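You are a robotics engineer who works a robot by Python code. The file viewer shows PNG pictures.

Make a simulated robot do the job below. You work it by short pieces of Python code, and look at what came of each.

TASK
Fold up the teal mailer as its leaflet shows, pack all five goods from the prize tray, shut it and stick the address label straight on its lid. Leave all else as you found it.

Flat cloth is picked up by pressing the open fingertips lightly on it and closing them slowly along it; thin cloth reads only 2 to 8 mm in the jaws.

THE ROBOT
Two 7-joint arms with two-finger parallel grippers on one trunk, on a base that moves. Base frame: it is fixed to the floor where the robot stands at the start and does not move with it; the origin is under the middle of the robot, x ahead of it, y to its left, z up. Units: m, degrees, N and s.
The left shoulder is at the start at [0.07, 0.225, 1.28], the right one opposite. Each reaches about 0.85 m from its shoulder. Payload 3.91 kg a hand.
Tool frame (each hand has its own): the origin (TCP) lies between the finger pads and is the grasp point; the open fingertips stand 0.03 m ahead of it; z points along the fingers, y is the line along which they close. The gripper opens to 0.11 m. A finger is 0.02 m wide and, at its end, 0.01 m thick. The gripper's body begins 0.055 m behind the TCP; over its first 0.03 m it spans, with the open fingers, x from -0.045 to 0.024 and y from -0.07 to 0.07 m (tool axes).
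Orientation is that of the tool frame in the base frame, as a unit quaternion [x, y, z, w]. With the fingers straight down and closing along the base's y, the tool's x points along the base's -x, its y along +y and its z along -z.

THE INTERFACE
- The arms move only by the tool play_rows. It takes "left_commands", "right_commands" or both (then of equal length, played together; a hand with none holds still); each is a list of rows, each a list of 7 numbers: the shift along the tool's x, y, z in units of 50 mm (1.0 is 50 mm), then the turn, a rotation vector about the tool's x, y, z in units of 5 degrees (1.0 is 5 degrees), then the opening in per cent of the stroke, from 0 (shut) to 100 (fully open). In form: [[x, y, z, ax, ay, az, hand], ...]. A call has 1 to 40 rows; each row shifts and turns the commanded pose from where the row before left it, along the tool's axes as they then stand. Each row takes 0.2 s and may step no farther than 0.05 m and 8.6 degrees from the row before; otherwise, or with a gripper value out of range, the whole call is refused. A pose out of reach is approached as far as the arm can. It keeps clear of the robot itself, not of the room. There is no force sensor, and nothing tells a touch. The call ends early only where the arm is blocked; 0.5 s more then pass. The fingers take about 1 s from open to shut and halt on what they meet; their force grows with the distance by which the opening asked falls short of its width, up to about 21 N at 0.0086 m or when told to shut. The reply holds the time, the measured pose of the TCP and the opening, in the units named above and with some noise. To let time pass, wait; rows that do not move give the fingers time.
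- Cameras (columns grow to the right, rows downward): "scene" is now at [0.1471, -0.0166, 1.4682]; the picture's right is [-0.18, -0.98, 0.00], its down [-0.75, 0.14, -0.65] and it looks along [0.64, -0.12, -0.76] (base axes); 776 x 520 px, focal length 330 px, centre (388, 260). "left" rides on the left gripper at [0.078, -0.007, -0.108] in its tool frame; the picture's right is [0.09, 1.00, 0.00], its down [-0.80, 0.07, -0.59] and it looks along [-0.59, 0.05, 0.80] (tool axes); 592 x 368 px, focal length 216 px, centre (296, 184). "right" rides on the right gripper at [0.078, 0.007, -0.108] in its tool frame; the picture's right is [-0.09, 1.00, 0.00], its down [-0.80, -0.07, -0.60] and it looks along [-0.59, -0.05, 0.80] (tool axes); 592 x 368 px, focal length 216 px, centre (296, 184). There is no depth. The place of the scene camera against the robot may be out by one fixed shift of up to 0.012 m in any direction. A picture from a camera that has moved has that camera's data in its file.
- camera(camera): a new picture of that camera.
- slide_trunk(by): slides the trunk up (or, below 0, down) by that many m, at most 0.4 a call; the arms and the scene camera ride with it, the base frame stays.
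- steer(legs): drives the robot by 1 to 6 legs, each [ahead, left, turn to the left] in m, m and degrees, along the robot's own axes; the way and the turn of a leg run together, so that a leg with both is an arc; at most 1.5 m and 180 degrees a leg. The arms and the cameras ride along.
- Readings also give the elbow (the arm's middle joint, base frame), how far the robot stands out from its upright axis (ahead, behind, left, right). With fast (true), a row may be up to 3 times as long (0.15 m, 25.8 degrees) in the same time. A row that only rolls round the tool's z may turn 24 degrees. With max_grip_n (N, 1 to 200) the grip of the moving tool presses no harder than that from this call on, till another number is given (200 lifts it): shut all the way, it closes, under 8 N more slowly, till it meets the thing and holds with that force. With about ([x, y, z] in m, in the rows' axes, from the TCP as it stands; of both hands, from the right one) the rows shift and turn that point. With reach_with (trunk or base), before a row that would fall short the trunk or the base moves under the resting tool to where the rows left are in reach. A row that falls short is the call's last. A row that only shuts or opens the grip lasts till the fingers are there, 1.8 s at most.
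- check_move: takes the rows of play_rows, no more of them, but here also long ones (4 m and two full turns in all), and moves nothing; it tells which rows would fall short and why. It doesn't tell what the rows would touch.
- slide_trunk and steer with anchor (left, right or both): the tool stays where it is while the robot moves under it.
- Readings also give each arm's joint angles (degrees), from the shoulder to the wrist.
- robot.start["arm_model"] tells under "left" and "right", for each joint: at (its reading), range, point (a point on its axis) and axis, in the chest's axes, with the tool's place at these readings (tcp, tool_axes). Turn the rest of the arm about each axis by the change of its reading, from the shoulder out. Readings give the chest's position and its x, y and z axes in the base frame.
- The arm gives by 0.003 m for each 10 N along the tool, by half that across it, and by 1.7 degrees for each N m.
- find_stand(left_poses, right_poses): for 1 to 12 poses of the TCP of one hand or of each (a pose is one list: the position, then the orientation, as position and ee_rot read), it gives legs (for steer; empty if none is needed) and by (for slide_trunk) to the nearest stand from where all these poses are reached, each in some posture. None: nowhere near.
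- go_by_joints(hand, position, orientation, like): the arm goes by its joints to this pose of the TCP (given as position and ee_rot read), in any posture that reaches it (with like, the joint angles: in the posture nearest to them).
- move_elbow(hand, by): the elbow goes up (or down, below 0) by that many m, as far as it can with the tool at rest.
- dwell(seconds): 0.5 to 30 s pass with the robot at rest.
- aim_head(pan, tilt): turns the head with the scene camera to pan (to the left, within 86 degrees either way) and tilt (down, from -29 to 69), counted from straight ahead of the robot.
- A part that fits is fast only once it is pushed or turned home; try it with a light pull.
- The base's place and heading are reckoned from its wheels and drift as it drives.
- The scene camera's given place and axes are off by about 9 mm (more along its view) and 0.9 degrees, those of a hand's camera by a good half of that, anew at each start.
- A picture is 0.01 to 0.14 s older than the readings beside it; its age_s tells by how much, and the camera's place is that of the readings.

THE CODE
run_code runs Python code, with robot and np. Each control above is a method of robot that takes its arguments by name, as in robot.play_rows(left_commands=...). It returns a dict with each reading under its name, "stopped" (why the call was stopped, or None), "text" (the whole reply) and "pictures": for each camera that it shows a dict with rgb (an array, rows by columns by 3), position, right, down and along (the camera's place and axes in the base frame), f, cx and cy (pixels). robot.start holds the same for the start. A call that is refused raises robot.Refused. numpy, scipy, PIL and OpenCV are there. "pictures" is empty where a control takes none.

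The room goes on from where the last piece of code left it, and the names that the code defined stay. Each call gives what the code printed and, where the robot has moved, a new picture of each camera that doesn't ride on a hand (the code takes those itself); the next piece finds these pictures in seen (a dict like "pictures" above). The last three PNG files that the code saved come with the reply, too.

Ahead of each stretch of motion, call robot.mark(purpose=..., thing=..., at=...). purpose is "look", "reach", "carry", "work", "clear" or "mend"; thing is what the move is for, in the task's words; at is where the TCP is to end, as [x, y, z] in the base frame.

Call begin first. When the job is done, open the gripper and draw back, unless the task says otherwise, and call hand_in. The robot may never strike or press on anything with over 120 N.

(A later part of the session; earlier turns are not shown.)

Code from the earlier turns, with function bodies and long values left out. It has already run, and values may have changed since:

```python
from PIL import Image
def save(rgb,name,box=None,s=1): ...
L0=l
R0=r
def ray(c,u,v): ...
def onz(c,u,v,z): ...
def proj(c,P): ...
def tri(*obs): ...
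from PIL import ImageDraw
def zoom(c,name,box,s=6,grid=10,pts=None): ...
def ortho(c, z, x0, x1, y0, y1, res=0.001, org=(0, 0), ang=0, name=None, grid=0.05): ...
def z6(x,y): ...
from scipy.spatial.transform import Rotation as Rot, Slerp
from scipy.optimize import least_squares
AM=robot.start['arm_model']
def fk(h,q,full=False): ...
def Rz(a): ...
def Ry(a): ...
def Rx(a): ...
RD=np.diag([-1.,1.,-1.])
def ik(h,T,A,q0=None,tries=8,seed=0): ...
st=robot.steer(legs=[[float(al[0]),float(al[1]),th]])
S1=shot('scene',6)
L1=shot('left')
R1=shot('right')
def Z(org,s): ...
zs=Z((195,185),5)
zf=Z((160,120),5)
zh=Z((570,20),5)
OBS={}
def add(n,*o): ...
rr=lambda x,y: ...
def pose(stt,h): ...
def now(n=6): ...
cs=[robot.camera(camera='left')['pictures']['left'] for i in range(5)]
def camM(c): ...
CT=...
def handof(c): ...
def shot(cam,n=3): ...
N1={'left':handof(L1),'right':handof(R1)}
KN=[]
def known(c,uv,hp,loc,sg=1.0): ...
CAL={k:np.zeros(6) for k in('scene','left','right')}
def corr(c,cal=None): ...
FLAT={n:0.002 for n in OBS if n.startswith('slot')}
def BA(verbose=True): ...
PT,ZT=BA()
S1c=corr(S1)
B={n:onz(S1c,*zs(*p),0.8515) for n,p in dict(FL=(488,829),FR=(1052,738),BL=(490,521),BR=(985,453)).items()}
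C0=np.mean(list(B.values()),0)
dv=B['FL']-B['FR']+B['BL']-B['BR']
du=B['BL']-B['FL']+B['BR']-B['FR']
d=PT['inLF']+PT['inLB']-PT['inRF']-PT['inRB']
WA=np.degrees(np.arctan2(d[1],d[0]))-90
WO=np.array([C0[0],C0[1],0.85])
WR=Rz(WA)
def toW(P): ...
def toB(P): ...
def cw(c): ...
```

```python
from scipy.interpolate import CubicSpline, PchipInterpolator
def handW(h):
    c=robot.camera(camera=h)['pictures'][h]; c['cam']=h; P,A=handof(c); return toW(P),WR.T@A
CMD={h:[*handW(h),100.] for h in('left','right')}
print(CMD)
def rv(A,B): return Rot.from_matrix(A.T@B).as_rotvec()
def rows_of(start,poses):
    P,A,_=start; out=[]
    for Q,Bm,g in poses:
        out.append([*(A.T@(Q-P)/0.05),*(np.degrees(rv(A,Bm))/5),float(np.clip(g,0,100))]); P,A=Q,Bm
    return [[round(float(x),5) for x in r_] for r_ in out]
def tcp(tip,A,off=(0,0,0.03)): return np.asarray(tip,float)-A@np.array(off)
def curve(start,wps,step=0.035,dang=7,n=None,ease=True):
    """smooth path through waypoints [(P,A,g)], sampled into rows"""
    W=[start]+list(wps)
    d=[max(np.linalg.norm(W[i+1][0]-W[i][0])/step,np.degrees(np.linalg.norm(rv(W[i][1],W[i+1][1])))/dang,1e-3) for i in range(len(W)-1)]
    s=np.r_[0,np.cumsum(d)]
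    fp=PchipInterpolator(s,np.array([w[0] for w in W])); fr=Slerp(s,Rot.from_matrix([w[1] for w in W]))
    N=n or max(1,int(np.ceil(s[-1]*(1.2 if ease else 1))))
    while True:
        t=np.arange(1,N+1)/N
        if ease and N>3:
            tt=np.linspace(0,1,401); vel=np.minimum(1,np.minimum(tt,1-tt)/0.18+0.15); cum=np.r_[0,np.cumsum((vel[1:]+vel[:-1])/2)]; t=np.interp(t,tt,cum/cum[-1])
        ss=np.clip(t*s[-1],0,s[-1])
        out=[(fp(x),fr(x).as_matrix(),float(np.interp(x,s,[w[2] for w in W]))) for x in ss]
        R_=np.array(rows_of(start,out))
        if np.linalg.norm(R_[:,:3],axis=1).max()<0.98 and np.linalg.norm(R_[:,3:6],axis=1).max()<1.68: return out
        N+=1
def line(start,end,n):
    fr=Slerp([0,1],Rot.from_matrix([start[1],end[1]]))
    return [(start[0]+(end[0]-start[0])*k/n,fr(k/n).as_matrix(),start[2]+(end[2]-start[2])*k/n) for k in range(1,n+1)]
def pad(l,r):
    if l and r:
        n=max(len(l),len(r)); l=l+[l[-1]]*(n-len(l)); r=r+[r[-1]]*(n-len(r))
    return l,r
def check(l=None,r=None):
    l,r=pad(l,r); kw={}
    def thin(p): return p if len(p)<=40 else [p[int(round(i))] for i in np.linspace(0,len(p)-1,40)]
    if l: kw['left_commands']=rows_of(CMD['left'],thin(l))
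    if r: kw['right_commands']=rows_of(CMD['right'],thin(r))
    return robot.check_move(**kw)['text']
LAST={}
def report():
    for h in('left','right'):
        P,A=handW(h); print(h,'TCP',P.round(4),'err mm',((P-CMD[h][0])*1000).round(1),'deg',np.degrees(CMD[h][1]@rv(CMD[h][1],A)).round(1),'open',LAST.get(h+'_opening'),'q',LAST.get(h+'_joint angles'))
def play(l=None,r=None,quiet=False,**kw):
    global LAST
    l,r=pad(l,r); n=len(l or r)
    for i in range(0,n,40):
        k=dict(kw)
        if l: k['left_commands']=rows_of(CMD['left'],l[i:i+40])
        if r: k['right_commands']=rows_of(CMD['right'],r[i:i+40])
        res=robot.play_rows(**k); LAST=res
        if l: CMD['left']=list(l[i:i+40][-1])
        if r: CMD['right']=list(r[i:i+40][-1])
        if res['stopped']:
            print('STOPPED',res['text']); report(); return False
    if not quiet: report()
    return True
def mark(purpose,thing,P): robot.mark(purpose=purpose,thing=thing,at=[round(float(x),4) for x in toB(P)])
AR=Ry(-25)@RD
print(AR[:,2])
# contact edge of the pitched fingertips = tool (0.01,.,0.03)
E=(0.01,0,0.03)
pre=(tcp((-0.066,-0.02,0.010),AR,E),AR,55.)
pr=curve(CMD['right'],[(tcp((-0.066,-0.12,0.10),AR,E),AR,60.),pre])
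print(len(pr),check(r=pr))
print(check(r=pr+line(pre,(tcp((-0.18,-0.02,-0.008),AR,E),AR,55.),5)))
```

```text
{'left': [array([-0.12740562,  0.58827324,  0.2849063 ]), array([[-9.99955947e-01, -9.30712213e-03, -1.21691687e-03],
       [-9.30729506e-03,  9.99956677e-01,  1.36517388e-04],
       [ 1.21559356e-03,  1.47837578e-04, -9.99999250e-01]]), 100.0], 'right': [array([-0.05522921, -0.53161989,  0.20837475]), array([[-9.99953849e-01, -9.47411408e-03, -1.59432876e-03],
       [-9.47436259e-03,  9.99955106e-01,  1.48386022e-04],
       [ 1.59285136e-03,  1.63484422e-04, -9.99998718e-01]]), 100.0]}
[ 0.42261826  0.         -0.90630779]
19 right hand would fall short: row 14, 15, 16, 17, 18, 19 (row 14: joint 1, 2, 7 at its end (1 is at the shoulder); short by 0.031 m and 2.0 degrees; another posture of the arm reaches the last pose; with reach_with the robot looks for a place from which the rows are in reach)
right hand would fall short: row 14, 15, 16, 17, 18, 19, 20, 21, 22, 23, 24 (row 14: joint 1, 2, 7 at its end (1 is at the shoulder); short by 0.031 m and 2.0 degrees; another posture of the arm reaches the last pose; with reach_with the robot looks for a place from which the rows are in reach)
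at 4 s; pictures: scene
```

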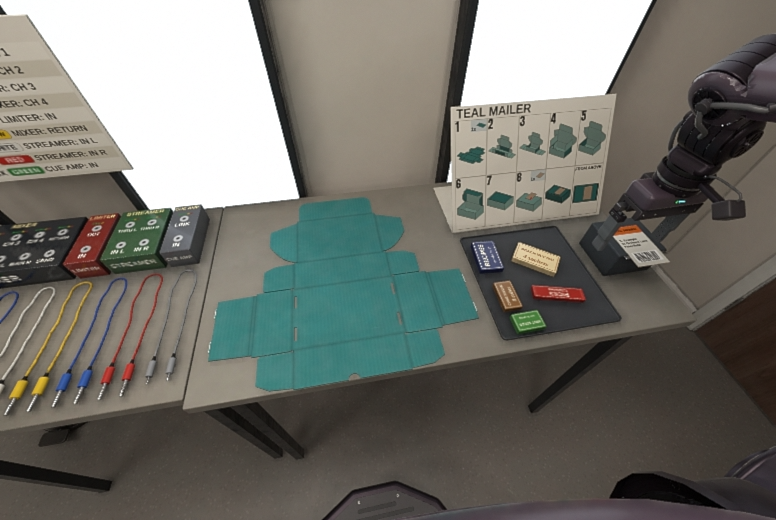

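```python
CH=(np.array(st['chest position']),np.array(st['chest axes']).T)
def chest(P,A): return CH[1].T@(toB(P)-CH[0]),CH[1].T@WR@A
def sols(h,P,A,n=40,seed=0):
    T,Am=chest(P,A); rg=np.array(AM[h]['range']); rs=np.random.RandomState(seed); out=[]
    for k in range(n):
        q=rs.uniform(rg[:,0],rg[:,1])
        for it in range(60):
            t,a,J,pts=jac(h,q); e=np.r_[T-t,0.2*Rot.from_matrix(Am@a.T).as_rotvec()]
            if np.linalg.norm(e)<2e-4: break
            J[3:]*=0.2
            dq=J.T@np.linalg.solve(J@J.T+1e-4*np.eye(6),e); dq*=min(1,0.4/np.abs(dq).max())
            q=np.clip(q+np.degrees(dq),rg[:,0],rg[:,1])
        if np.linalg.norm(e)<2e-4: out.append((q,pts[3],np.minimum(q-rg[:,0],rg[:,1]-q).min()))
    return out
def jac(h,q):
    m=AM[h]; R=np.eye(3); t=np.zeros(3); pts=[]; ax=[]
    for i in range(7):
        a=np.array(m['axis'][i]); a/=np.linalg.norm(a); p=np.array(m['point'][i])
        pts.append(R@p+t); ax.append(R@a)
        th=np.radians(q[i]-m['at'][i]); K=np.array([[0,-a[2],a[1]],[a[2],0,-a[0]],[-a[1],a[0],0]])
        Ri=np.eye(3)+np.sin(th)*K+(1-np.cos(th))*K@K
        t=t+R@(p-Ri@p); R=R@Ri
    T=R@np.array(m['tcp'])+t; A=R@np.array(m['tool_axes']).T; pts=np.array(pts); ax=np.array(ax)
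    return T,A,np.vstack([np.cross(ax,T-pts).T,ax.T]),pts
def show(h,P,A,n=50):
    s=sorted(sols(h,P,A,n),key=lambda x:x[1][2])
    last=None
    for q,e,m in s:
        if last is None or np.abs(q-last).max()>12: print(q.round(0),e.round(2),round(m)); last=q
print('pre'); show('right',*pre[:2])
print('dragged'); show('right',tcp((-0.18,-0.02,-0.008),AR,E),AR)
```

```text
pre
[ 13.  12. -40. 105. -36. -88.  78.] [ 0.15 -0.28 -0.28] 27
[ 13.  15. -51. 107.  15. -88.  38.] [ 0.14 -0.29 -0.28] 27
[ 15.  14. -56. 105.  34. -88.  23.] [ 0.15 -0.28 -0.28] 27
[ 17.  12. -60. 103.  55. -88.   6.] [ 0.16 -0.27 -0.28] 27
[ 16.   9. -36. 101. -65. -88. 103.] [ 0.17 -0.26 -0.28] 19
[ 20.   6. -36.  97. -84. -88. 121.] [ 0.18 -0.25 -0.28] 0
[ 57.  19. -80.  98. -83. -55. 160.] [ 0.31 -0.31 -0.15] 1
[ 101.    3. -130.  103.  -53.  -23. -172.] [ 0.36 -0.23  0.04] 0
dragged
[  4.  11. -42. 113. -84. -96. 128.] [ 0.1  -0.27 -0.29] 0
[  9.  23. -54. 118. -44. -91. 102.] [ 0.12 -0.33 -0.28] 24
[-21. -15. -46. 113.  84. -49. -52.] [-0.02 -0.13 -0.27] 0
[ 17.  29. -74. 120.  15. -90.  62.] [ 0.15 -0.36 -0.26] 24
[ 26.  26. -90. 117.  57. -92.  33.] [ 0.19 -0.34 -0.25] 23
[-28. -23. -42. 114.  77. -43. -56.] [-0.05 -0.1  -0.25] 0
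[  35.   21. -101.  113.   84.  -96.   17.] [ 0.23 -0.31 -0.24] 0
[  75.   10. -111.  113.  -82.  -47. -162.] [ 0.35 -0.26 -0.08] 2
at 4 s; pictures: none, as the robot has not moved
```

```python
CH0=CH
def best(h,P,A,n=24):
    s=sols(h,P,A,n); out=[]
    for q,e,m in s:
        J=jac(h,q)[2].copy(); J[3:]*=0.2
        out.append((m,np.linalg.svd(J)[1][-1],q,e))
    if not out: return None
    o=max(out,key=lambda x:min(x[0],30)/30*x[1]); return round(o[0]),round(o[1],3),o[2].round(0).tolist(),o[3].round(2).tolist()
for dz in(0,0.08,0.15):
    CH=(CH0[0]+[0,0,dz],CH0[1]); print('dz',dz)
    for nm,tip,A in [('pre',(-0.066,-0.02,0),AR),('drag',(-0.18,-0.02,0),AR),('holdV',(-0.11,-0.03,0),RD),('ear',(-0.2,-0.16,0.03),RD),('bear',(-0.01,-0.16,0.03),RD),('roll',(-0.11,-0.11,0.1),RD),('front',(-0.26,-0.03,-0.02),Rz(45)@Ry(-45)@RD),('side',(-0.17,-0.26,-0.01),Rx(45)@RD),('tray',(0.1,-0.48,0),RD)]:
        print(' ',nm,best('right',tcp(tip,A),A))
CH=CH0
```

```text
dz 0
  pre (29, np.float64(0.061), [12.0, 16.0, -54.0, 106.0, 19.0, -86.0, 37.0], [0.14, -0.29, -0.28])
  drag (23, np.float64(0.047), [18.0, 30.0, -76.0, 121.0, 13.0, -91.0, 65.0], [0.15, -0.36, -0.25])
  holdV (6, np.float64(0.096), [12.0, 4.0, -44.0, 100.0, 37.0, -109.0, 9.0], [0.14, -0.23, -0.29])
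  ear (2, np.float64(0.074), [-11.0, 22.0, -30.0, 130.0, 35.0, -113.0, 3.0], [0.03, -0.33, -0.28])
  bear (3, np.float64(0.108), [17.0, -12.0, 6.0, 92.0, -38.0, -112.0, 34.0], [0.17, -0.16, -0.27])
  roll None
  front (14, np.float64(0.056), [-50.0, 22.0, -24.0, 130.0, -6.0, -33.0, -10.0], [-0.14, -0.33, -0.2])
  side (42, np.float64(0.095), [55.0, 81.0, -95.0, 102.0, -38.0, 30.0, 110.0], [0.12, -0.52, -0.04])
  tray (27, np.float64(0.053), [48.0, 19.0, 16.0, 37.0, -3.0, -88.0, -22.0], [0.29, -0.33, -0.18])
dz 0.08
  pre (36, np.float64(0.062), [8.0, 13.0, -53.0, 94.0, 23.0, -73.0, 33.0], [0.12, -0.28, -0.29])
  drag (35, np.float64(0.046), [19.0, 30.0, -81.0, 109.0, 8.0, -79.0, 74.0], [0.16, -0.36, -0.25])
  holdV (20, np.float64(0.088), [6.0, -1.0, -39.0, 89.0, 35.0, -95.0, 4.0], [0.11, -0.21, -0.3])
  ear (16, np.float64(0.062), [-16.0, 16.0, -30.0, 118.0, 41.0, -99.0, -8.0], [0.0, -0.3, -0.28])
  bear (17, np.float64(0.097), [16.0, 0.0, -19.0, 81.0, 39.0, -98.0, -20.0], [0.17, -0.22, -0.28])
  roll (2, np.float64(0.092), [8.0, 12.0, -36.0, 109.0, 39.0, -113.0, -1.0], [0.12, -0.28, -0.29])
  front (22, np.float64(0.078), [-44.0, 19.0, -25.0, 114.0, -7.0, -23.0, -10.0], [-0.12, -0.32, -0.22])
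  side (52, np.float64(0.089), [45.0, 70.0, -94.0, 89.0, -32.0, 31.0, 106.0], [0.15, -0.5, -0.09])
  tray None
dz 0.15
  pre (41, np.float64(0.073), [49.0, 18.0, -98.0, 79.0, -36.0, -53.0, 129.0], [0.28, -0.3, -0.19])
  drag (45, np.float64(0.055), [24.0, 27.0, -89.0, 96.0, 2.0, -70.0, 88.0], [0.18, -0.34, -0.25])
  holdV (20, np.float64(0.095), [3.0, -3.0, -31.0, 79.0, 6.0, -83.0, 26.0], [0.1, -0.2, -0.3])
  ear (27, np.float64(0.053), [-18.0, 4.0, -24.0, 105.0, 49.0, -86.0, -24.0], [-0.01, -0.24, -0.29])
  bear (27, np.float64(0.082), [21.0, 5.0, -9.0, 64.0, -57.0, -80.0, 64.0], [0.19, -0.25, -0.27])
  roll (15, np.float64(0.088), [-1.0, 4.0, -25.0, 102.0, 17.0, -100.0, 9.0], [0.08, -0.24, -0.3])
  front (28, np.float64(0.097), [-38.0, 15.0, -25.0, 99.0, -8.0, -15.0, -12.0], [-0.1, -0.3, -0.24])
  side (54, np.float64(0.078), [37.0, 59.0, -90.0, 73.0, -30.0, 34.0, 101.0], [0.17, -0.47, -0.14])
  tray None
at 4 s; pictures: none, as the robot has not moved
```

```python
def upd(res):
    global CH,LAST
    LAST=res; CH=(np.array(res['chest position']),np.array(res['chest axes']).T)
def sync(h=None):
    for k in([h] if h else('left','right')): CMD[k]=[*handW(k),CMD[k][2]]
def near(h,P,A,q):
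    T,Am=chest(P,A); rg=np.array(AM[h]['range']); q=np.array(q,float)
    for it in range(150):
        t,a,J,pts=jac(h,q); e=np.r_[T-t,0.2*Rot.from_matrix(Am@a.T).as_rotvec()]
        if np.linalg.norm(e)<2e-4: break
        J[3:]*=0.2; dq=J.T@np.linalg.solve(J@J.T+1e-4*np.eye(6),e); dq*=min(1,0.2/np.abs(dq).max())
        q=np.clip(q+np.degrees(dq),rg[:,0],rg[:,1])
    return q,np.linalg.norm(e)
def fkW(h,q):
    t,a,J,pts=jac(h,q); return toW(CH[0]+CH[1]@t),WR.T@CH[1]@a,toW(CH[0]+pts@CH[1].T)
hi=(tcp((-0.066,-0.04,0.07),AR,E),AR,100.)
mark('reach','teal mailer',hi[0])
res=robot.slide_trunk(by=0.14); upd(res); sync(); print(res['text'])
q1,e=near('right',*hi[:2],[20,20,-70,90,5,-72,65]); print(q1.round(0),e)
q0=np.array(res['right_joint angles'])
for t in np.linspace(0,1,9):
    P,A,pts=fkW('right',q0+(q1-q0)*t); print(P.round(3),A[:,2].round(2),pts[3].round(2))
```

```text
t: 6.6
left_position: [0.912, 0.9727, 1.2743]
left_ee_rot: [0.175, 0.985, -0.001, -0.002]
left_opening: 0.1102
left_joint angles: [-13.7, 133.8, -18.1, 84.5, -57.5, 45.5, 96.5]
left_elbow: [0.6124, 0.9263, 1.6124]
right_position: [0.5889, -0.101, 1.1971]
right_ee_rot: [0.174, 0.985, 0.0, -0.001]
right_opening: 0.1102
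right_joint angles: [-35.8, 120.7, 15.6, 82.1, -69.1, 27.6, 101.1]
right_elbow: [0.3373, 0.0404, 1.5349]
trunk travel left (down, up): [-0.915, 0.025]
robot x, y, heading: [0.3353, 0.548, -20.2]
stands out: [0.508, 0.265, 0.663, 0.596]
chest position: [0.3382, 0.5516, 1.4183]
chest axes: [[0.9395, -0.3426, -0.0035], [0.3427, 0.9395, 0.0], [0.0033, -0.0012, 1.0]]
head pan, tilt: [-10.3, 49.5]
[ 12.  20. -50.  98.  -7. -75.  60.] 2.3440381526506124e-05
[-0.059 -0.531  0.348] [ 0.  0. -1.] [-0.34 -0.49  0.69]
[-0.084 -0.581  0.286] [ 0.11 -0.04 -0.99] [-0.38 -0.52  0.64]
[-0.105 -0.592  0.213] [ 0.21 -0.08 -0.98] [-0.42 -0.53  0.59]
[-0.114 -0.565  0.139] [ 0.28 -0.11 -0.95] [-0.44 -0.53  0.52]
[-0.11  -0.5    0.075] [ 0.34 -0.12 -0.93] [-0.45 -0.51  0.46]
[-0.095 -0.406  0.035] [ 0.38 -0.11 -0.92] [-0.45 -0.48  0.4 ]
[-0.078 -0.29   0.024] [ 0.41 -0.09 -0.91] [-0.43 -0.44  0.35]
[-0.066 -0.164  0.047] [ 0.42 -0.06 -0.91] [-0.41 -0.38  0.31]
[-0.07  -0.04   0.101] [ 0.42  0.   -0.91] [-0.38 -0.32  0.29]
at 7 s; pictures: scene
```

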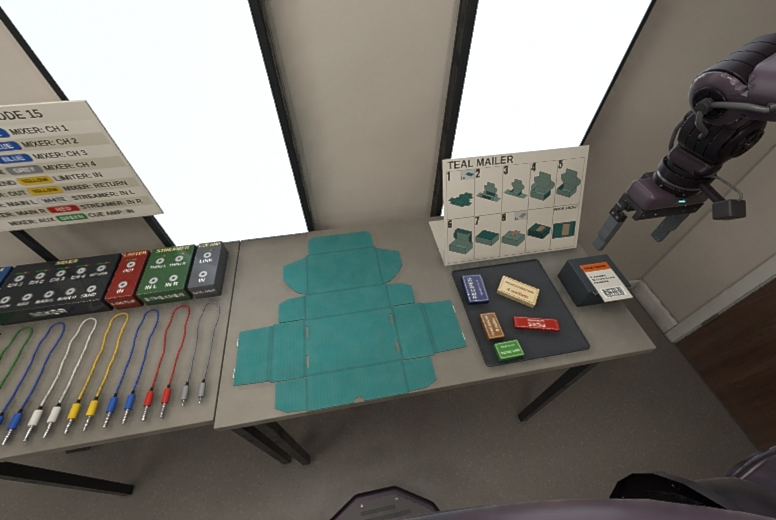

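```python
S2=shot('scene');L2=shot('left');R2=shot('right')
pr=curve(CMD['right'],[(tcp((-0.066,-0.12,0.10),AR,E),AR,60.),pre]); print(check(r=pr))
hi=(tcp((-0.066,-0.08,0.15),AR,E),AR,100.)
for like in([20,20,-70,90,5,-72,65],[40,40,-90,100,-20,-60,110]):
    q1,e=near('right',*hi[:2],like); print(q1.round(0),e)
    for t in np.linspace(0,1,7):
        P,A,pts=fkW('right',q0+(q1-q0)*t); print(P.round(3),A[:,2].round(2),pts[3].round(2))
```

```text
right hand would fall short: row 13, 14, 15, 16, 17, 18, 19, 20, 21 (row 13: joint 1, 2 at its end (1 is at the shoulder); short by 0.02 m and 1.0 degrees; another posture of the arm reaches the last pose; with reach_with the robot looks for a place from which the rows are in reach)
[  3.  17. -33. 113. -13. -86.  51.] 5.63039876360937e-06
[-0.059 -0.531  0.348] [ 0.  0. -1.] [-0.34 -0.49  0.69]
[-0.089 -0.572  0.262] [ 0.15 -0.06 -0.99] [-0.4  -0.52  0.62]
[-0.103 -0.55   0.173] [ 0.27 -0.1  -0.96] [-0.44 -0.53  0.54]
[-0.097 -0.472  0.107] [ 0.38 -0.12 -0.92] [-0.46 -0.51  0.46]
[-0.079 -0.353  0.081] [ 0.44 -0.12 -0.89] [-0.46 -0.46  0.38]
[-0.064 -0.216  0.107] [ 0.45 -0.09 -0.89] [-0.45 -0.39  0.31]
[-0.07  -0.08   0.181] [ 0.42  0.   -0.91] [-0.42 -0.31  0.28]
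[ 45.  29. -65. 105. -84. -60. 148.] 0.0001975970914688645
[-0.059 -0.531  0.348] [ 0.  0. -1.] [-0.34 -0.49  0.69]
[-0.134 -0.585  0.286] [-0.02 -0.05 -1.  ] [-0.4  -0.52  0.64]
[-0.181 -0.559  0.201] [-0.07 -0.03 -1.  ] [-0.43 -0.53  0.56]
[-0.183 -0.472  0.129] [-0.09 -0.01 -1.  ] [-0.42 -0.52  0.48]
[-0.149 -0.349  0.098] [-0.04 -0.02 -1.  ] [-0.38 -0.49  0.42]
[-0.103 -0.213  0.117] [ 0.14 -0.03 -0.99] [-0.32 -0.43  0.38]
[-0.07  -0.08   0.181] [ 0.42  0.   -0.91] [-0.25 -0.36  0.38]
at 7 s; pictures: scene
```

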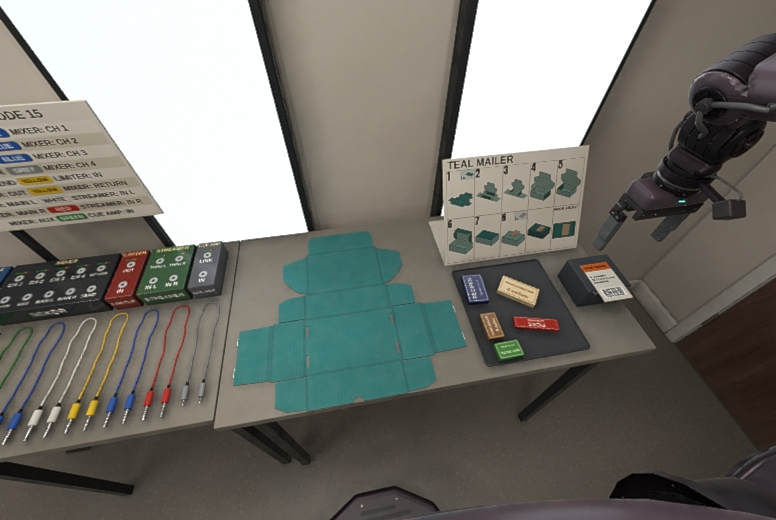

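```python
def goj(h,P,A,like=None):
    kw=dict(hand=h,position=[float(x) for x in toB(P)],orientation=[float(x) for x in Rot.from_matrix(WR@A).as_quat()])
    if like is not None: kw['like']=[float(x) for x in like]
    res=robot.go_by_joints(**kw); upd(res); CMD[h]=[np.array(P),A,CMD[h][2]]; print(res['stopped'],res['t'],res['trunk travel left (down, up)']); report()
mark('reach','teal mailer',pre[0])
goj('right',*hi[:2],like=[8,22,-48,110,5,-84,50])
pr=curve(CMD['right'],[pre]); print(len(pr),check(r=pr+line(pre,(tcp((-0.18,-0.02,-0.008),AR,E),AR,55.),5)))
S3=shot('scene');R3=shot('right')
save(R3['rgb'][::-1,::-1],'a.png',s=2)
```

```text
None 11.6 [-0.915, 0.025]
left TCP [-0.1272  0.5887  0.4248] err mm [-0.6  2.  -0.1] deg [-0.   0.   0.1] open 0.1102 q [-13.7, 133.8, -18.0, 84.6, -57.5, 45.3, 96.7]
right TCP [-0.0702 -0.0813  0.182 ] err mm [-0.6 -1.3  0.6] deg [ 0.2 -0.1  0.2] open 0.1102 q [2.4, 17.5, -34.6, 113.9, -6.8, -85.3, 45.4]
6 every row is in reach
at 12 s; pictures: scene, a.png
```

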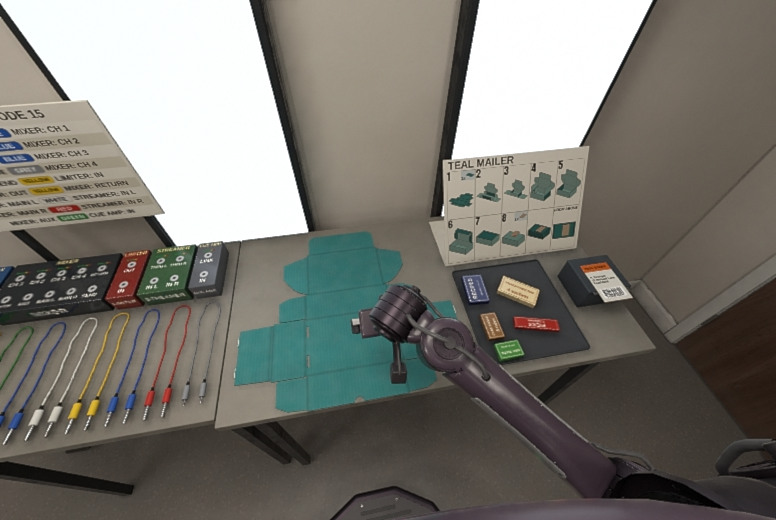

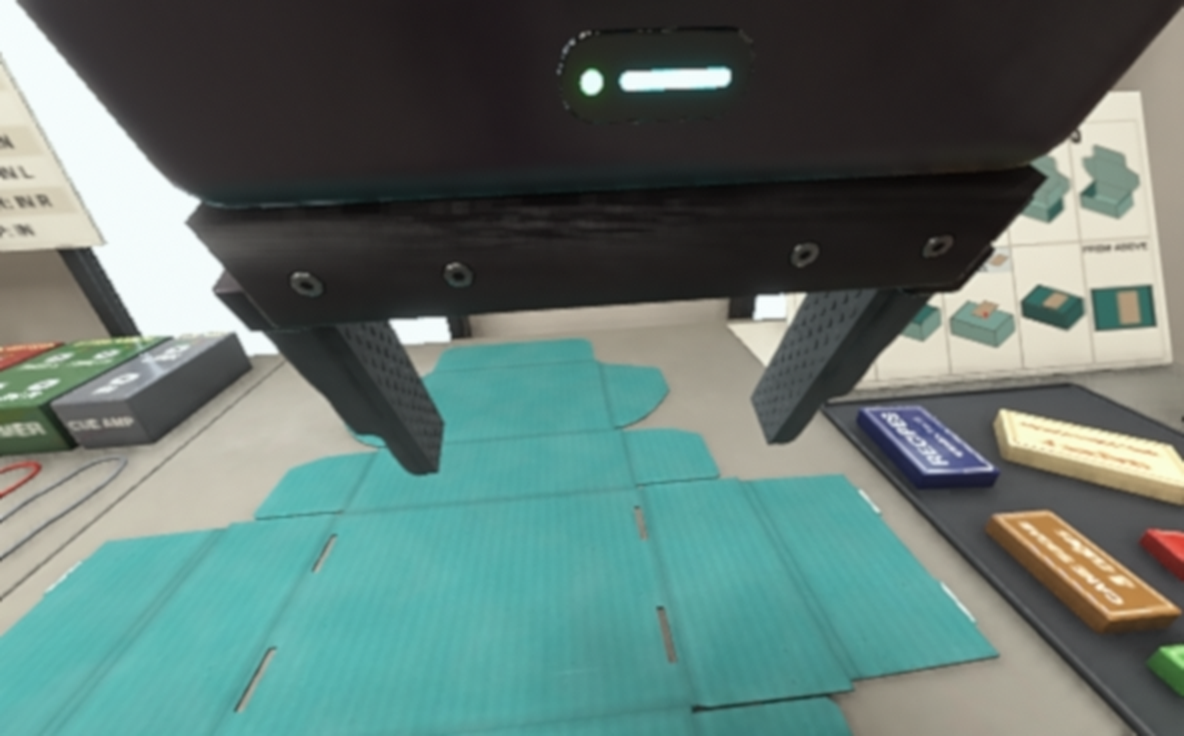

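```python
ru=lambda x,y:(592-x/2,368-y/2)
new={'slotLFn':(238,710),'slotLFf':(273,648),'slotLBn':(317,571),'slotLBf':(334,535),'slotRBn':(644,538),'slotRBf':(638,506),'inRF':(997,656),'inRB':(843,475),'outRF':(853,690),'inLB':(107,543),'earLBf':(256,518),'earRBf':(719,477),'outLB':(230,523)}
for n,p_ in new.items(): print(n,(proj(corr(R3),PT[n])-ru(*p_)).round(1)); add(n,(R3,ru(*p_)))
for n in('inRF','inRB','inLF','inLB','outLF','outLB','outRF','outRB','lidL','lidR','earLBf','earRBf','earLBb','earRBb'): FLAT[n]=0.0015
PT,ZT=BA()
for n in new: print(n,toW(PT[n]).round(4))
play(r=pr)
R4=shot('right'); save(R4['rgb'][::-1,::-1],'a.png',s=2)
```

```text
slotLFn [ 3.  -0.6]
slotLFf [2.6 0.3]
slotLBn [ 3.5 -0.5]
slotLBf [1.4 0.3]
slotRBn [ 1.6 -0.9]
slotRBf [ 1.5 -0.2]
inRF [-0.4 -0. ]
inRB [0.3 0.1]
outRF [ 0.8 -0.1]
inLB [3.3 0.8]
earLBf [ 4.3 -0.5]
earRBf [ 0.7 -0.2]
outLB [ 1.6 -0.1]
scene [  0.6  -2.5 -10.2] [-1.09  0.34  0.19]
left [-1.7  3.6  6.4] [0.23 0.17 0.25]
right [4.4 2.5 8.5] [-0.34 -0.2   0.39]
table 0.8487596391076343 0.0009262856825296661 rms 0.6172875829164273
slotLFn [-0.0538  0.107   0.0009]
slotLFf [-0.0236  0.1068  0.0007]
slotLBn [0.0253 0.106  0.0005]
slotLBf [0.0547 0.107  0.0009]
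slotRBn [ 0.0234 -0.1122  0.0019]
slotRBf [ 0.0532 -0.1132  0.0016]
inRF [-0.0687 -0.2794 -0.    ]
inRB [ 6.670e-02 -2.802e-01  2.000e-04]
outRF [-0.0759 -0.1975  0.0002]
inLB [0.0684 0.2744 0.0004]
earLBf [ 0.0802  0.1777 -0.0003]
earRBf [ 0.0781 -0.1843 -0.0005]
outLB [0.0763 0.1929 0.0004]
left TCP [-0.1269  0.5889  0.4245] err mm [-0.2  2.2 -0.4] deg [-0.  0.  0.] open 0.1102 q [-13.6, 133.8, -18.0, 84.8, -57.6, 45.3, 96.7]
right TCP [-0.0696 -0.0185  0.0432] err mm [0.  1.5 1.8] deg [-0.3  0.3 -0. ] open 0.0602 q [13.2, 15.4, -56.9, 86.5, 4.7, -67.5, 54.4]
at 13 s; pictures: scene, a.png
```

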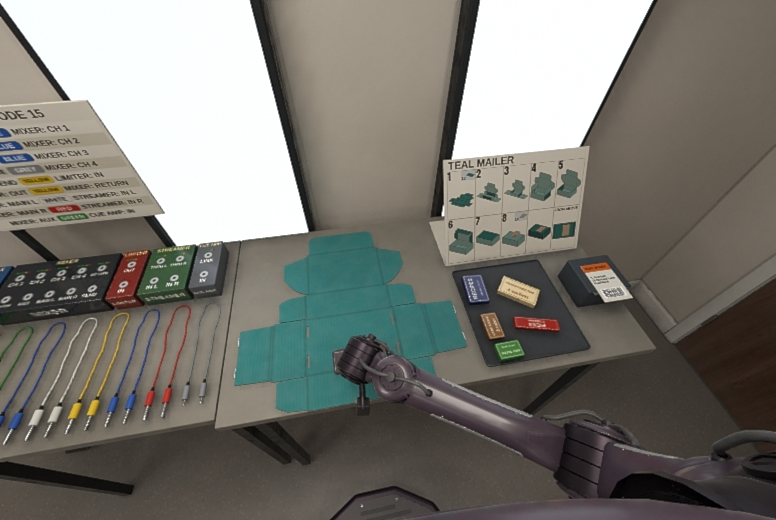

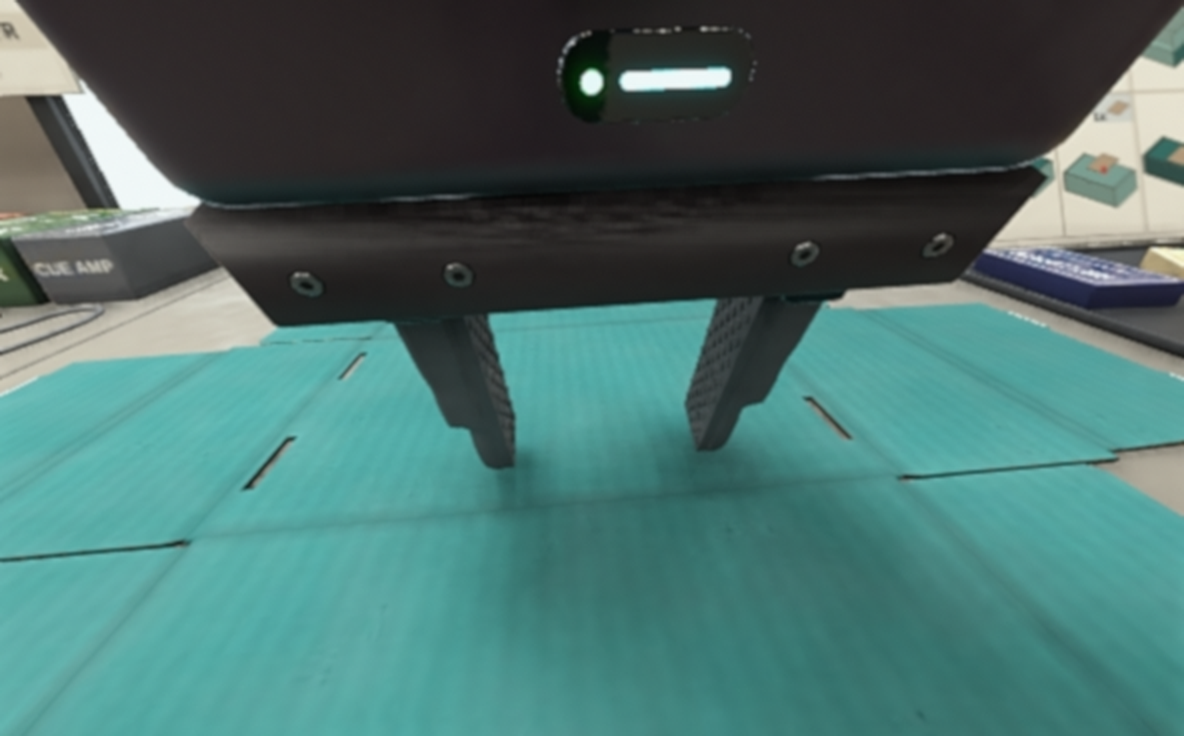

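```python
for n,p_ in {'slotLFn':(248,489),'slotLFf':(291,437),'slotLBn':(342,379),'slotLBf':(363,353),'outRF':(1116,460),'inRB':(972,303)}.items(): print(n,(proj(corr(R4),PT[n])-ru(*p_)).round(1))
c=cw(R4); print([onz(c,*ru(*p_),0.001).round(4) for p_ in[(185,543),(902,478),(248,489),(291,437),(808,397),(848,438)]])
mark('work','teal mailer',tcp((-0.178,-0.02,-0.008),AR,E))
def edge(h,off=E):
    P,A=handW(h); return (P+A@np.array(off)).round(4)
play(r=line(CMD['right'],(tcp((-0.066,-0.02,-0.0035),AR,E),AR,55.),3)); print(edge('right'))
R5=shot('right'); save(R5['rgb'][::-1,::-1],'a.png',s=2)
```

```text
slotLFn [-0.3 -1.2]
slotLFf [-1.4 -0.8]
slotLBn [-1.5 -0.5]
slotLBf [-0.6 -0.5]
outRF [-1.9 -0.2]
inRB [-5.6 -0.6]
[array([-0.075 ,  0.1134,  0.001 ]), array([-0.0756, -0.1176,  0.001 ]), array([-0.0526,  0.1079,  0.001 ]), array([-0.0226,  0.1084,  0.001 ]), array([-0.0235, -0.113 ,  0.001 ]), array([-0.053 , -0.1129,  0.001 ])]
left TCP [-0.1293  0.5876  0.4256] err mm [-2.7  0.9  0.7] deg [-0.1 -0.   0.1] open 0.1102 q [-13.8, 133.8, -18.0, 84.6, -57.5, 45.3, 96.7]
right TCP [-0.0687 -0.0194  0.0355] err mm [0.9 0.6 7.6] deg [ 0.1 -0.3  0. ] open 0.0595 q [13.4, 15.1, -57.3, 84.6, 5.2, -65.5, 54.3]
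[-0.065  -0.0194  0.0041]
at 14 s; pictures: scene, a.png
```

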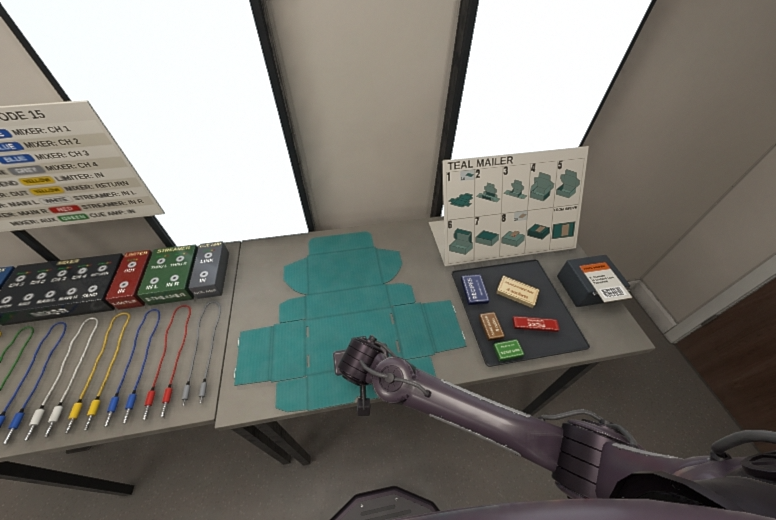

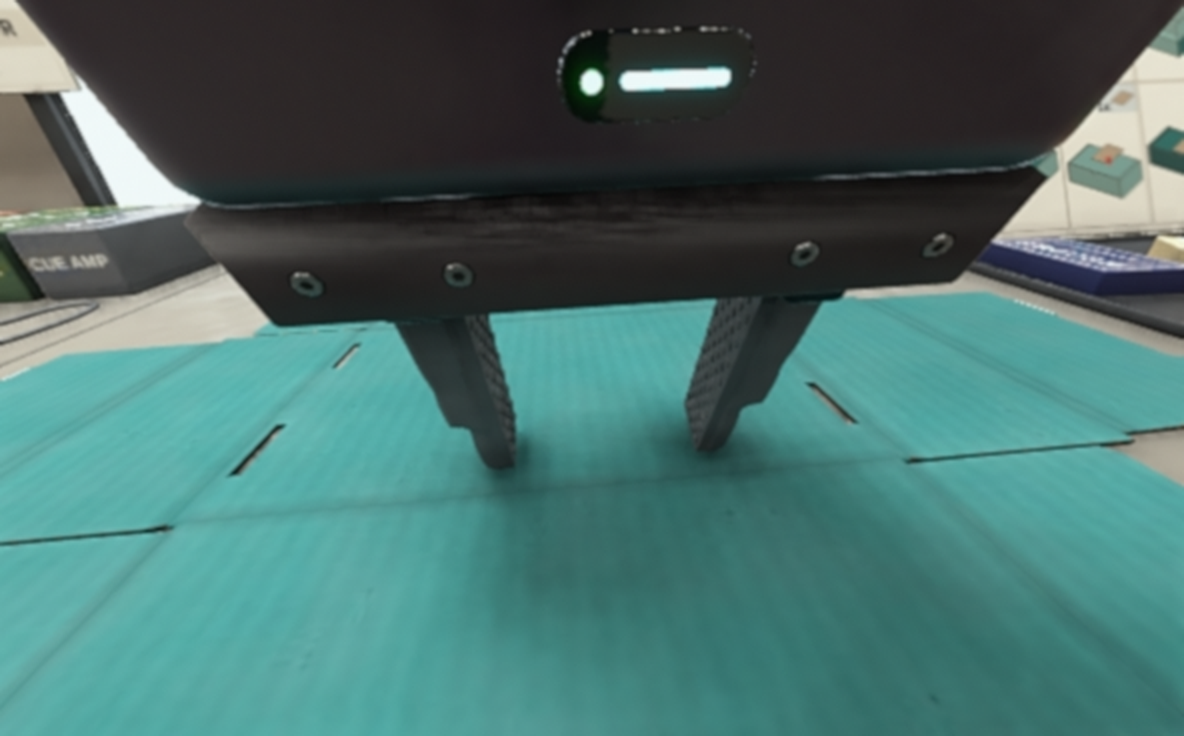

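```python
a=(tcp((-0.068,-0.02,0.0003),AR,E),AR,55.)
b=(tcp((-0.178,-0.02,0.0003),AR,E),AR,55.)
play(r=line(CMD['right'],a,1)+curve(a,[b],step=0.014)); print(edge('right'))
def look(n=2):
    global Sx,Lx,Rx_
    Sx=shot('scene',n);Lx=shot('left',n);Rx_=shot('right',n)
    return Sx,Lx,Rx_
def hands(name='h.png',s=1.8): save(np.vstack([Lx['rgb'][::-1,::-1],Rx_['rgb'][::-1,::-1]]),name,s=s)
look(); hands(); zoom(Sx,'a.png',(200,230,520,500),4,20)
```

```text
left TCP [-0.1261  0.5888  0.4249] err mm [ 0.6  2.1 -0. ] deg [-0.1  0.   0.2] open 0.1102 q [-13.8, 133.8, -18.0, 84.6, -57.5, 45.4, 96.7]
right TCP [-0.1792 -0.0202  0.0324] err mm [ 2.5 -0.2  0.7] deg [ 0.  -0.1  0. ] open 0.06 q [12.7, 25.3, -78.2, 98.2, 21.6, -69.9, 59.4]
[-0.1755 -0.0202  0.001 ]
at 17 s; pictures: scene, h.png, a.png
```

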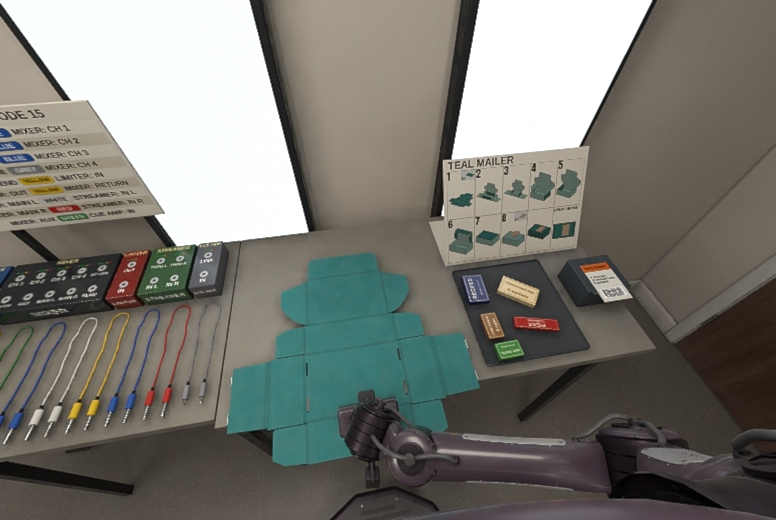

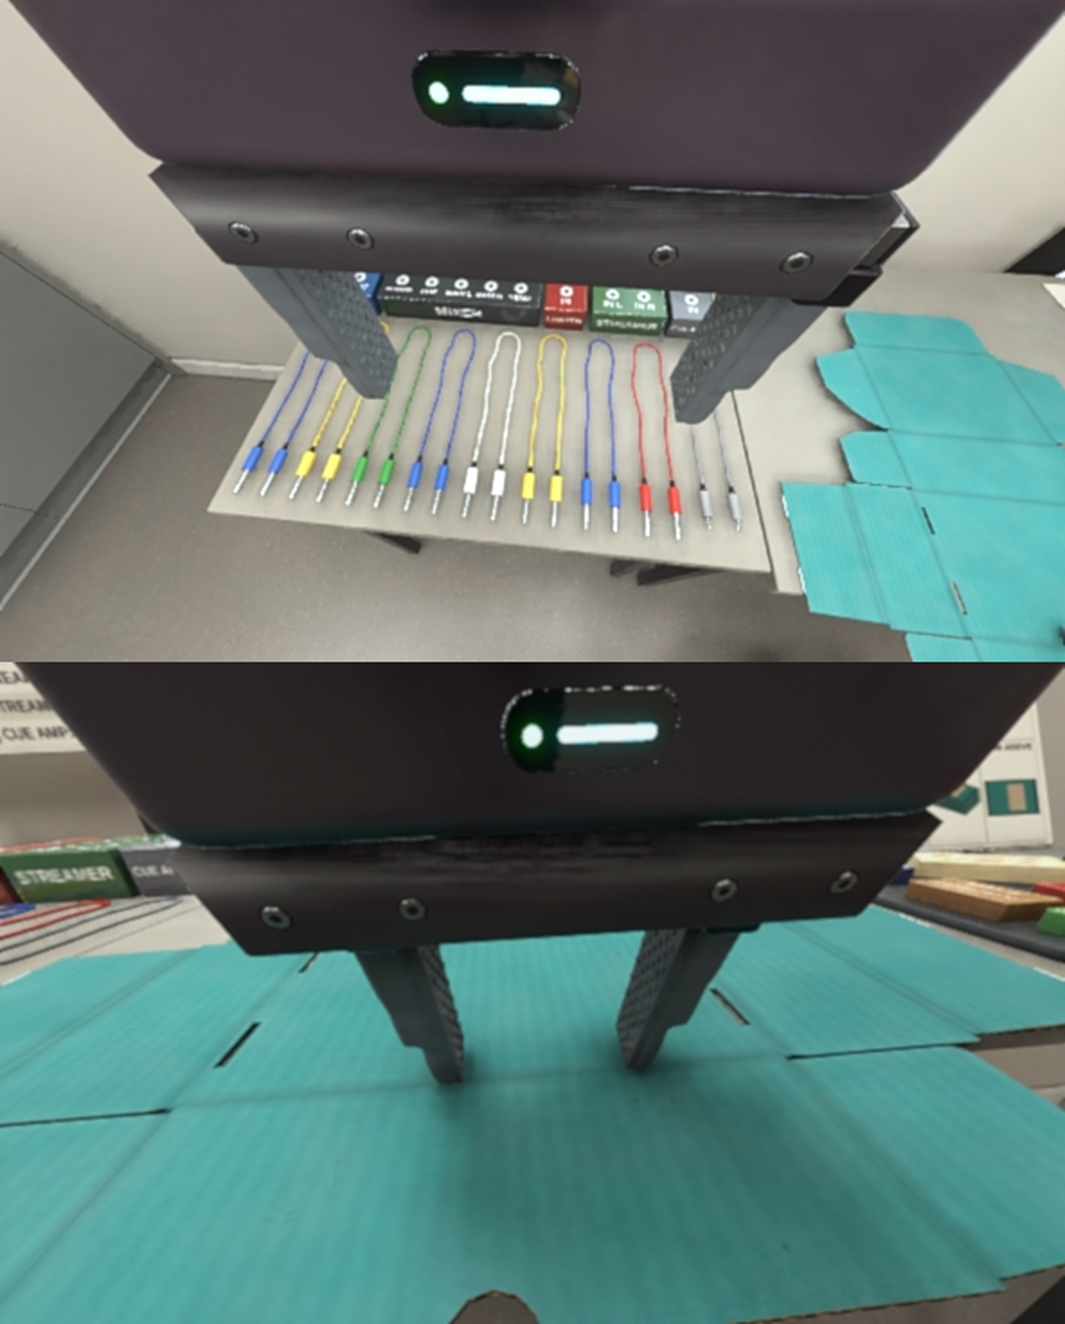

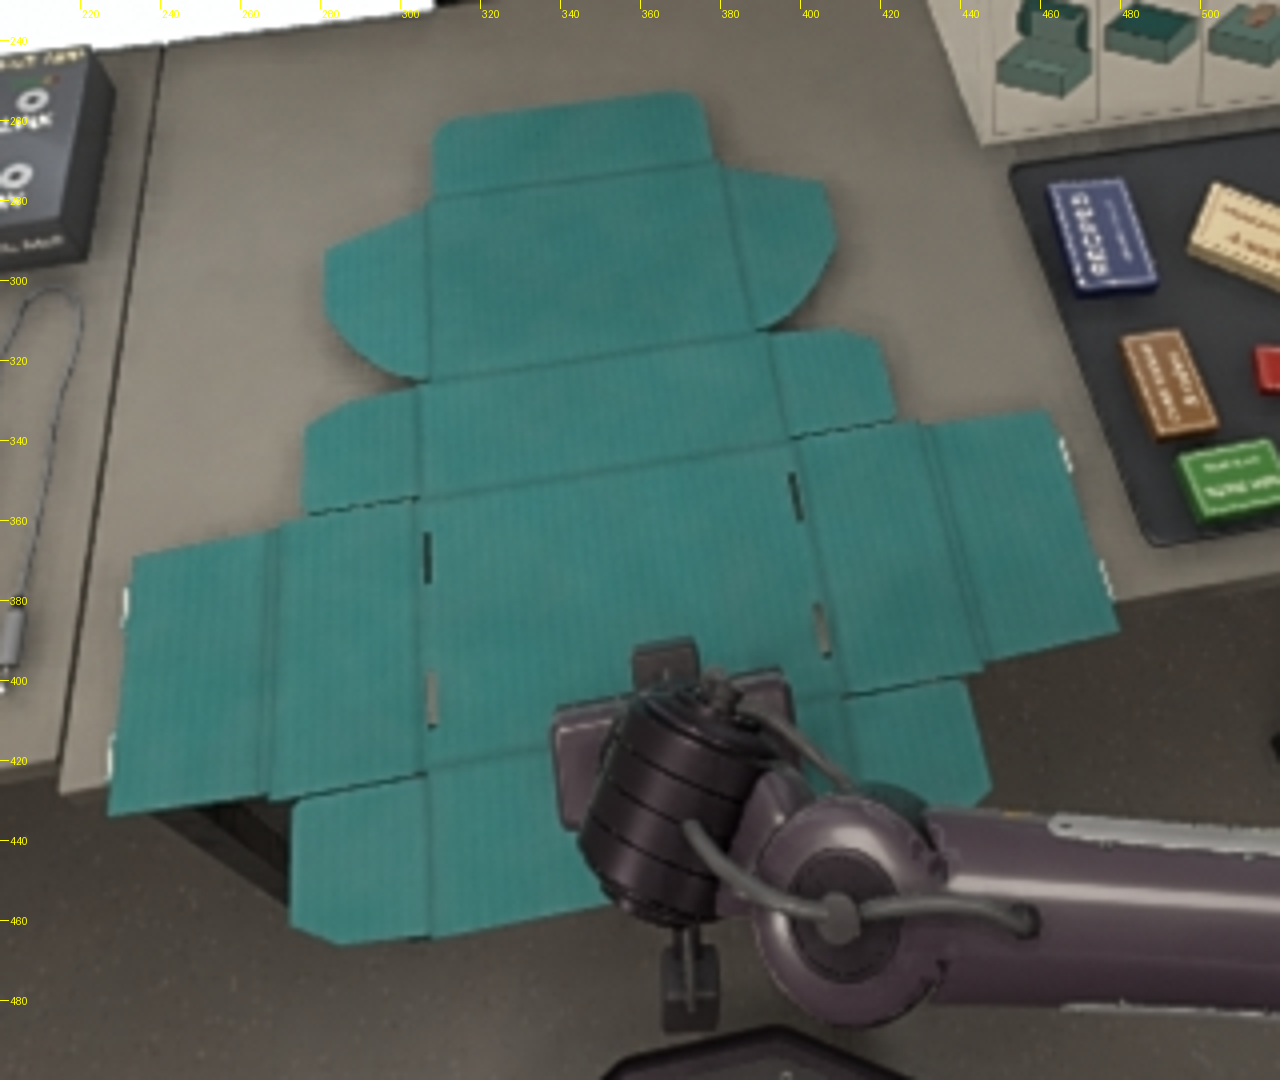

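```python
def mir(p): return [(u,-v) for u,v in p]
ear=[(0.078,0.113),(0.078,0.1825),(0.1335,0.1825),(0.141,0.172),(0.1465,0.158),(0.1495,0.113)]
flap=[(0.154,0.105),(0.157,0.117),(0.168,0.136),(0.187,0.156),(0.215,0.174),(0.267,0.174),(0.290,0.105)]
PAN={'base':(None,None,None,[(-.075,-.1165),(.075,-.1165),(.075,.1165),(-.075,.1165)]),
 'F':('base',(-.075,0),(0,1),[(-.075,-.113),(-.075,.113),(-.1535,.113),(-.1535,-.113)]),
 'eFL':('F',(0,.113),(1,0),[(-u-.001,v) for u,v in ear]),'eFR':('F',(0,-.113),(-1,0),[(-u-.001,-v) for u,v in ear]),
 'B':('base',(.075,0),(0,-1),[(.075,-.113),(.075,.113),(.152,.113),(.152,-.113)]),
 'eBL':('B',(0,.113),(1,0),ear),'eBR':('B',(0,-.113),(-1,0),mir(ear)),
 'lid':('B',(.152,0),(0,-1),[(.152,-.105),(.152,.105),(.2975,.105),(.2975,-.105)]),
 'fL':('lid',(0,.105),(1,0),flap),'fR':('lid',(0,-.105),(-1,0),mir(flap)),
 'tuck':('lid',(.2975,0),(0,-1),[(.2975,-.1),(.2975,.1),(.35,.1),(.363,.094),(.369,.081),(.369,-.081),(.363,-.094),(.35,-.1)])}
for s_,g_ in(('L',1),('R',-1)):
    PAN['s'+s_]=('base',(0,g_*.1165),(g_,0),[(-.075,g_*.1165),(.075,g_*.1165),(.075,g_*.196),(-.075,g_*.196)])
    PAN['p'+s_]=('s'+s_,(0,g_*.196),(g_,0),[(-.0715,g_*.196),(.0715,g_*.196),(.0715,g_*.2025),(-.0715,g_*.2025)])
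    PAN['i'+s_]=('p'+s_,(0,g_*.2025),(g_,0),[(-.0715,g_*.2025),(.0715,g_*.2025),(.068,g_*.2775),(-.068,g_*.2775)])
SLOTS=[[(a*.024,b*.11),(a*.054,b*.11)] for a in(1,-1) for b in(1,-1)]
M={k:0. for k in PAN if k!='base'}; M.update(u=-103.,v=-2.,z=2.,roll=0.,pitch=0.,yaw=0.)  # mm / deg
def frames(M):
    F={'base':(Rz(M['yaw'])@Ry(-M['pitch'])@Rx(M['roll']),np.array([M['u'],M['v'],M['z']])/1000)}
    for k,(par,p0,ax,_) in PAN.items():
        if par is None: continue
        R,t=F[par]; p=np.array([*p0,0.]); Ri=Rot.from_rotvec(np.array([*ax,0.])*np.radians(M[k])).as_matrix()
        F[k]=(R@Ri,t+R@(p-Ri@p))
    return F
def mp(k,u,v,w=0.,Mm=None):
    R,t=frames(Mm or M)[k]; return R@np.array([u,v,w])+t
def polys(M):
    F=frames(M); return {k:np.c_[np.array(PAN[k][3]),np.zeros(len(PAN[k][3]))]@F[k][0].T+F[k][1] for k in PAN}
from matplotlib.path import Path as MPath
```

```text
Traceback (most recent call last):
  File "code24", line 30, in <module>
    from matplotlib.path import Path as MPath
ModuleNotFoundError: No module named 'matplotlib'
at 17 s; pictures: none, as the robot has not moved
```

```python
from scipy.ndimage import map_coordinates
def inpoly(pts,poly):
    x,y=pts[:,0],pts[:,1]; ins=np.zeros(len(pts),bool); n=len(poly)
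    for i in range(n):
        (x1,y1),(x2,y2)=poly[i],poly[(i+1)%n]
        if y1!=y2: ins^=((y1>y)!=(y2>y))&(x<(x2-x1)*(y-y1)/(y2-y1)+x1)
    return ins
def hits(F,o,D):
    """distance (in units of D) at which the rays meet the mailer"""
    best=np.full(len(D),np.inf)
    for k in PAN:
        R,t=F[k]; ol=R.T@(o-t); dl=D@R
        with np.errstate(all='ignore'): s=-ol[2]/dl[:,2]
        s=np.nan_to_num(s,nan=-1,posinf=-1,neginf=-1)
        ok=(s>0)&inpoly(ol[:2]+dl[:,:2]*s[:,None],PAN[k][3]); best=np.where(ok&(s<best),s,best)
    return best
def rays(c,uv): return c['along']+np.outer((uv[:,0]-c['cx'])/c['f'],c['right'])+np.outer((uv[:,1]-c['cy'])/c['f'],c['down'])
def teal(c):
    r=c['rgb']; return ((r[...,1]+r[...,2])/2-r[...,0])/(r.sum(-1)/3+15)
SAMP=[]
for k in PAN:
    p_=np.array(PAN[k][3])
    for i in range(len(p_)):
        a,b=p_[i],p_[(i+1)%len(p_)]; n=max(1,int(np.linalg.norm(b-a)/0.008))
        for j in range(n): SAMP.append((k,np.r_[a+(b-a)*(j+.5)/n,0],np.r_[(b-a)/np.linalg.norm(b-a),0]))
SK=np.array([s[0] for s in SAMP]); SP=np.array([s[1] for s in SAMP]); ST=np.array([s[2] for s in SAMP])
def spts(F):
    P=np.zeros_like(SP);T=np.zeros_like(SP)
    for k in PAN: m=SK==k; P[m]=SP[m]@F[k][0].T+F[k][1]; T[m]=ST[m]@F[k][0].T
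    return P,T
def fit(pics,free,clicks=(),rng=(8,5,3,2),prior=None,verbose=True):
    """pics: raw pictures; clicks: (pic,(u,v),panel,(pu,pv))"""
    cs=[cw(c) for c in pics]; Ts=[teal(c) for c in pics]; x0=np.array([M[k] for k in free]); ck=[(cw(c),np.array(uv),k,np.array([*p_,0.])) for c,uv,k,p_ in clicks]
    def setM(x):
        m=dict(M); m.update(zip(free,x))
        for s_ in 'LR':
            if 'i'+s_ in free and 'p'+s_ not in free: m['p'+s_]=m['i'+s_]
        return m
    for it,rg in enumerate(([0] if clicks else [])+list(rng)):
        F=frames(M); P,T=spts(F); con=[]
        for c,Tm in zip(cs,Ts):
            if rg==0: break
            front=(P-c['position'])@c['along']>0.02
            uv=proj(c,P); t2=proj(c,P+T*1e-3)-uv; t2/=np.linalg.norm(t2,axis=1)[:,None]+1e-12; nn=np.c_[-t2[:,1],t2[:,0]]
            a=np.isfinite(hits(F,c['position'],rays(c,uv+nn*1.5))); b=np.isfinite(hits(F,c['position'],rays(c,uv-nn*1.5)))
            a2=np.isfinite(hits(F,c['position'],rays(c,uv+nn*4))); b2=np.isfinite(hits(F,c['position'],rays(c,uv-nn*4)))
            vis=hits(F,c['position'],P-c['position'])>0.99
            H,W_=Tm.shape; ok=front&vis&(a!=b)&(a==a2)&(b==b2)&(uv[:,0]>rg+2)&(uv[:,0]<W_-rg-2)&(uv[:,1]>rg+2)&(uv[:,1]<H-rg-2)
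            nn=np.where(a[:,None],-nn,nn); idx=[];tg=[]
            ss=np.arange(-rg-1.5,rg+1.51,0.25)
            for i in np.where(ok)[0]:
                q=uv[i]+np.outer(ss,nn[i])-0.5; pr_=map_coordinates(Tm,[q[:,1],q[:,0]],order=1)
                hi_,lo_=pr_[:6].max(),pr_[-6:].min()
                if hi_<0.25 or lo_>0.08: continue
                cr=np.where((pr_[:-1]>=(hi_+lo_)/2)&(pr_[1:]<(hi_+lo_)/2))[0]
                if len(cr)==0: continue
                j=cr[np.argmin(np.abs(ss[cr]))]; idx.append(i); tg.append(uv[i]+nn[i]*(ss[j]+.125))
            if idx: con.append((c,np.array(idx),np.array(tg),nn[idx]))
        def f(x):
            F=frames(setM(x)); P,_=spts(F)
            r=[((proj(c,P[i])-tg)*n_).sum(1) for c,i,tg,n_ in con]
            r+=[(proj(c,F[k][0]@p_+F[k][1])-uv)*2 for c,uv,k,p_ in ck]
            r.append((x-x0)*0.03)
            return np.concatenate(r)
        s=least_squares(f,np.array([M[k] for k in free]),loss='soft_l1' if rg!=2 else 'cauchy',f_scale=0.7,max_nfev=25,diff_step=None,x_scale=1.0)
        M.update(setM(s.x))
    if verbose: print({k:round(float(M[k]),1) for k in free},'n',[len(c[1]) for c in con],'med',np.median(np.abs(s.fun)).round(2))
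def over(c,name=None,box=None,s=3,flip=None,Mm=None,grid=20):
    cc=cw(c); H,W_=c['rgb'].shape[:2]; box=box or (0,0,W_,H)
    im=Image.fromarray(c['rgb'].astype(np.uint8)).crop(box); im=im.resize((int(im.width*s),int(im.height*s)),Image.BICUBIC); d=ImageDraw.Draw(im)
    F=frames(Mm or M); P,T=spts(F); ok=((P-cc['position'])@cc['along']>0.02); vis=hits(F,cc['position'],P-cc['position'])>0.985
    for i in np.where(ok&vis)[0]:
        q=(proj(cc,np.array([P[i]-T[i]*.0015,P[i]+T[i]*.0015]))-box[:2])*s; d.line([tuple(q[0]),tuple(q[1])],fill=(255,60,60))
    if flip if flip is not None else False: im=im.rotate(180)
    if name: im.save(name)
    return im
M.update(pitch=5,z=6,B=-3)
fit([Sx,Lx,Rx_],['u','v','z','pitch','yaw','roll','F','B','lid','sL','sR'],rng=(10,8,5,3,2))
over(Sx,'a.png',(200,230,520,500),4); over(Lx,'b.png',(0,0,200,220),4,True)
for k,p_ in(('B',(.075,.11)),('B',(.152,.11)),('lid',(.2975,.1)),('tuck',(.369,0)),('iL',(.068,.277)),('base',(-.075,0))): print(k,mp(k,*p_).round(4))
```

```text
{'u': -101.9, 'v': 0.8, 'z': 4.2, 'pitch': 3.1, 'yaw': -0.3, 'roll': 0.1, 'F': -0.9, 'B': -0.1, 'lid': -2.5, 'sL': 0.8, 'sR': -0.2} n [220, 118, 55] med 0.43
B [-0.0265  0.1105  0.0086]
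B [0.0504 0.1101 0.0126]
lid [0.1958 0.0995 0.0137]
tuck [ 0.2669 -0.0008  0.0141]
iL [-0.0329  0.2775  0.0108]
base [-1.768e-01  1.200e-03  1.000e-04]
at 17 s; pictures: a.png, b.png
```

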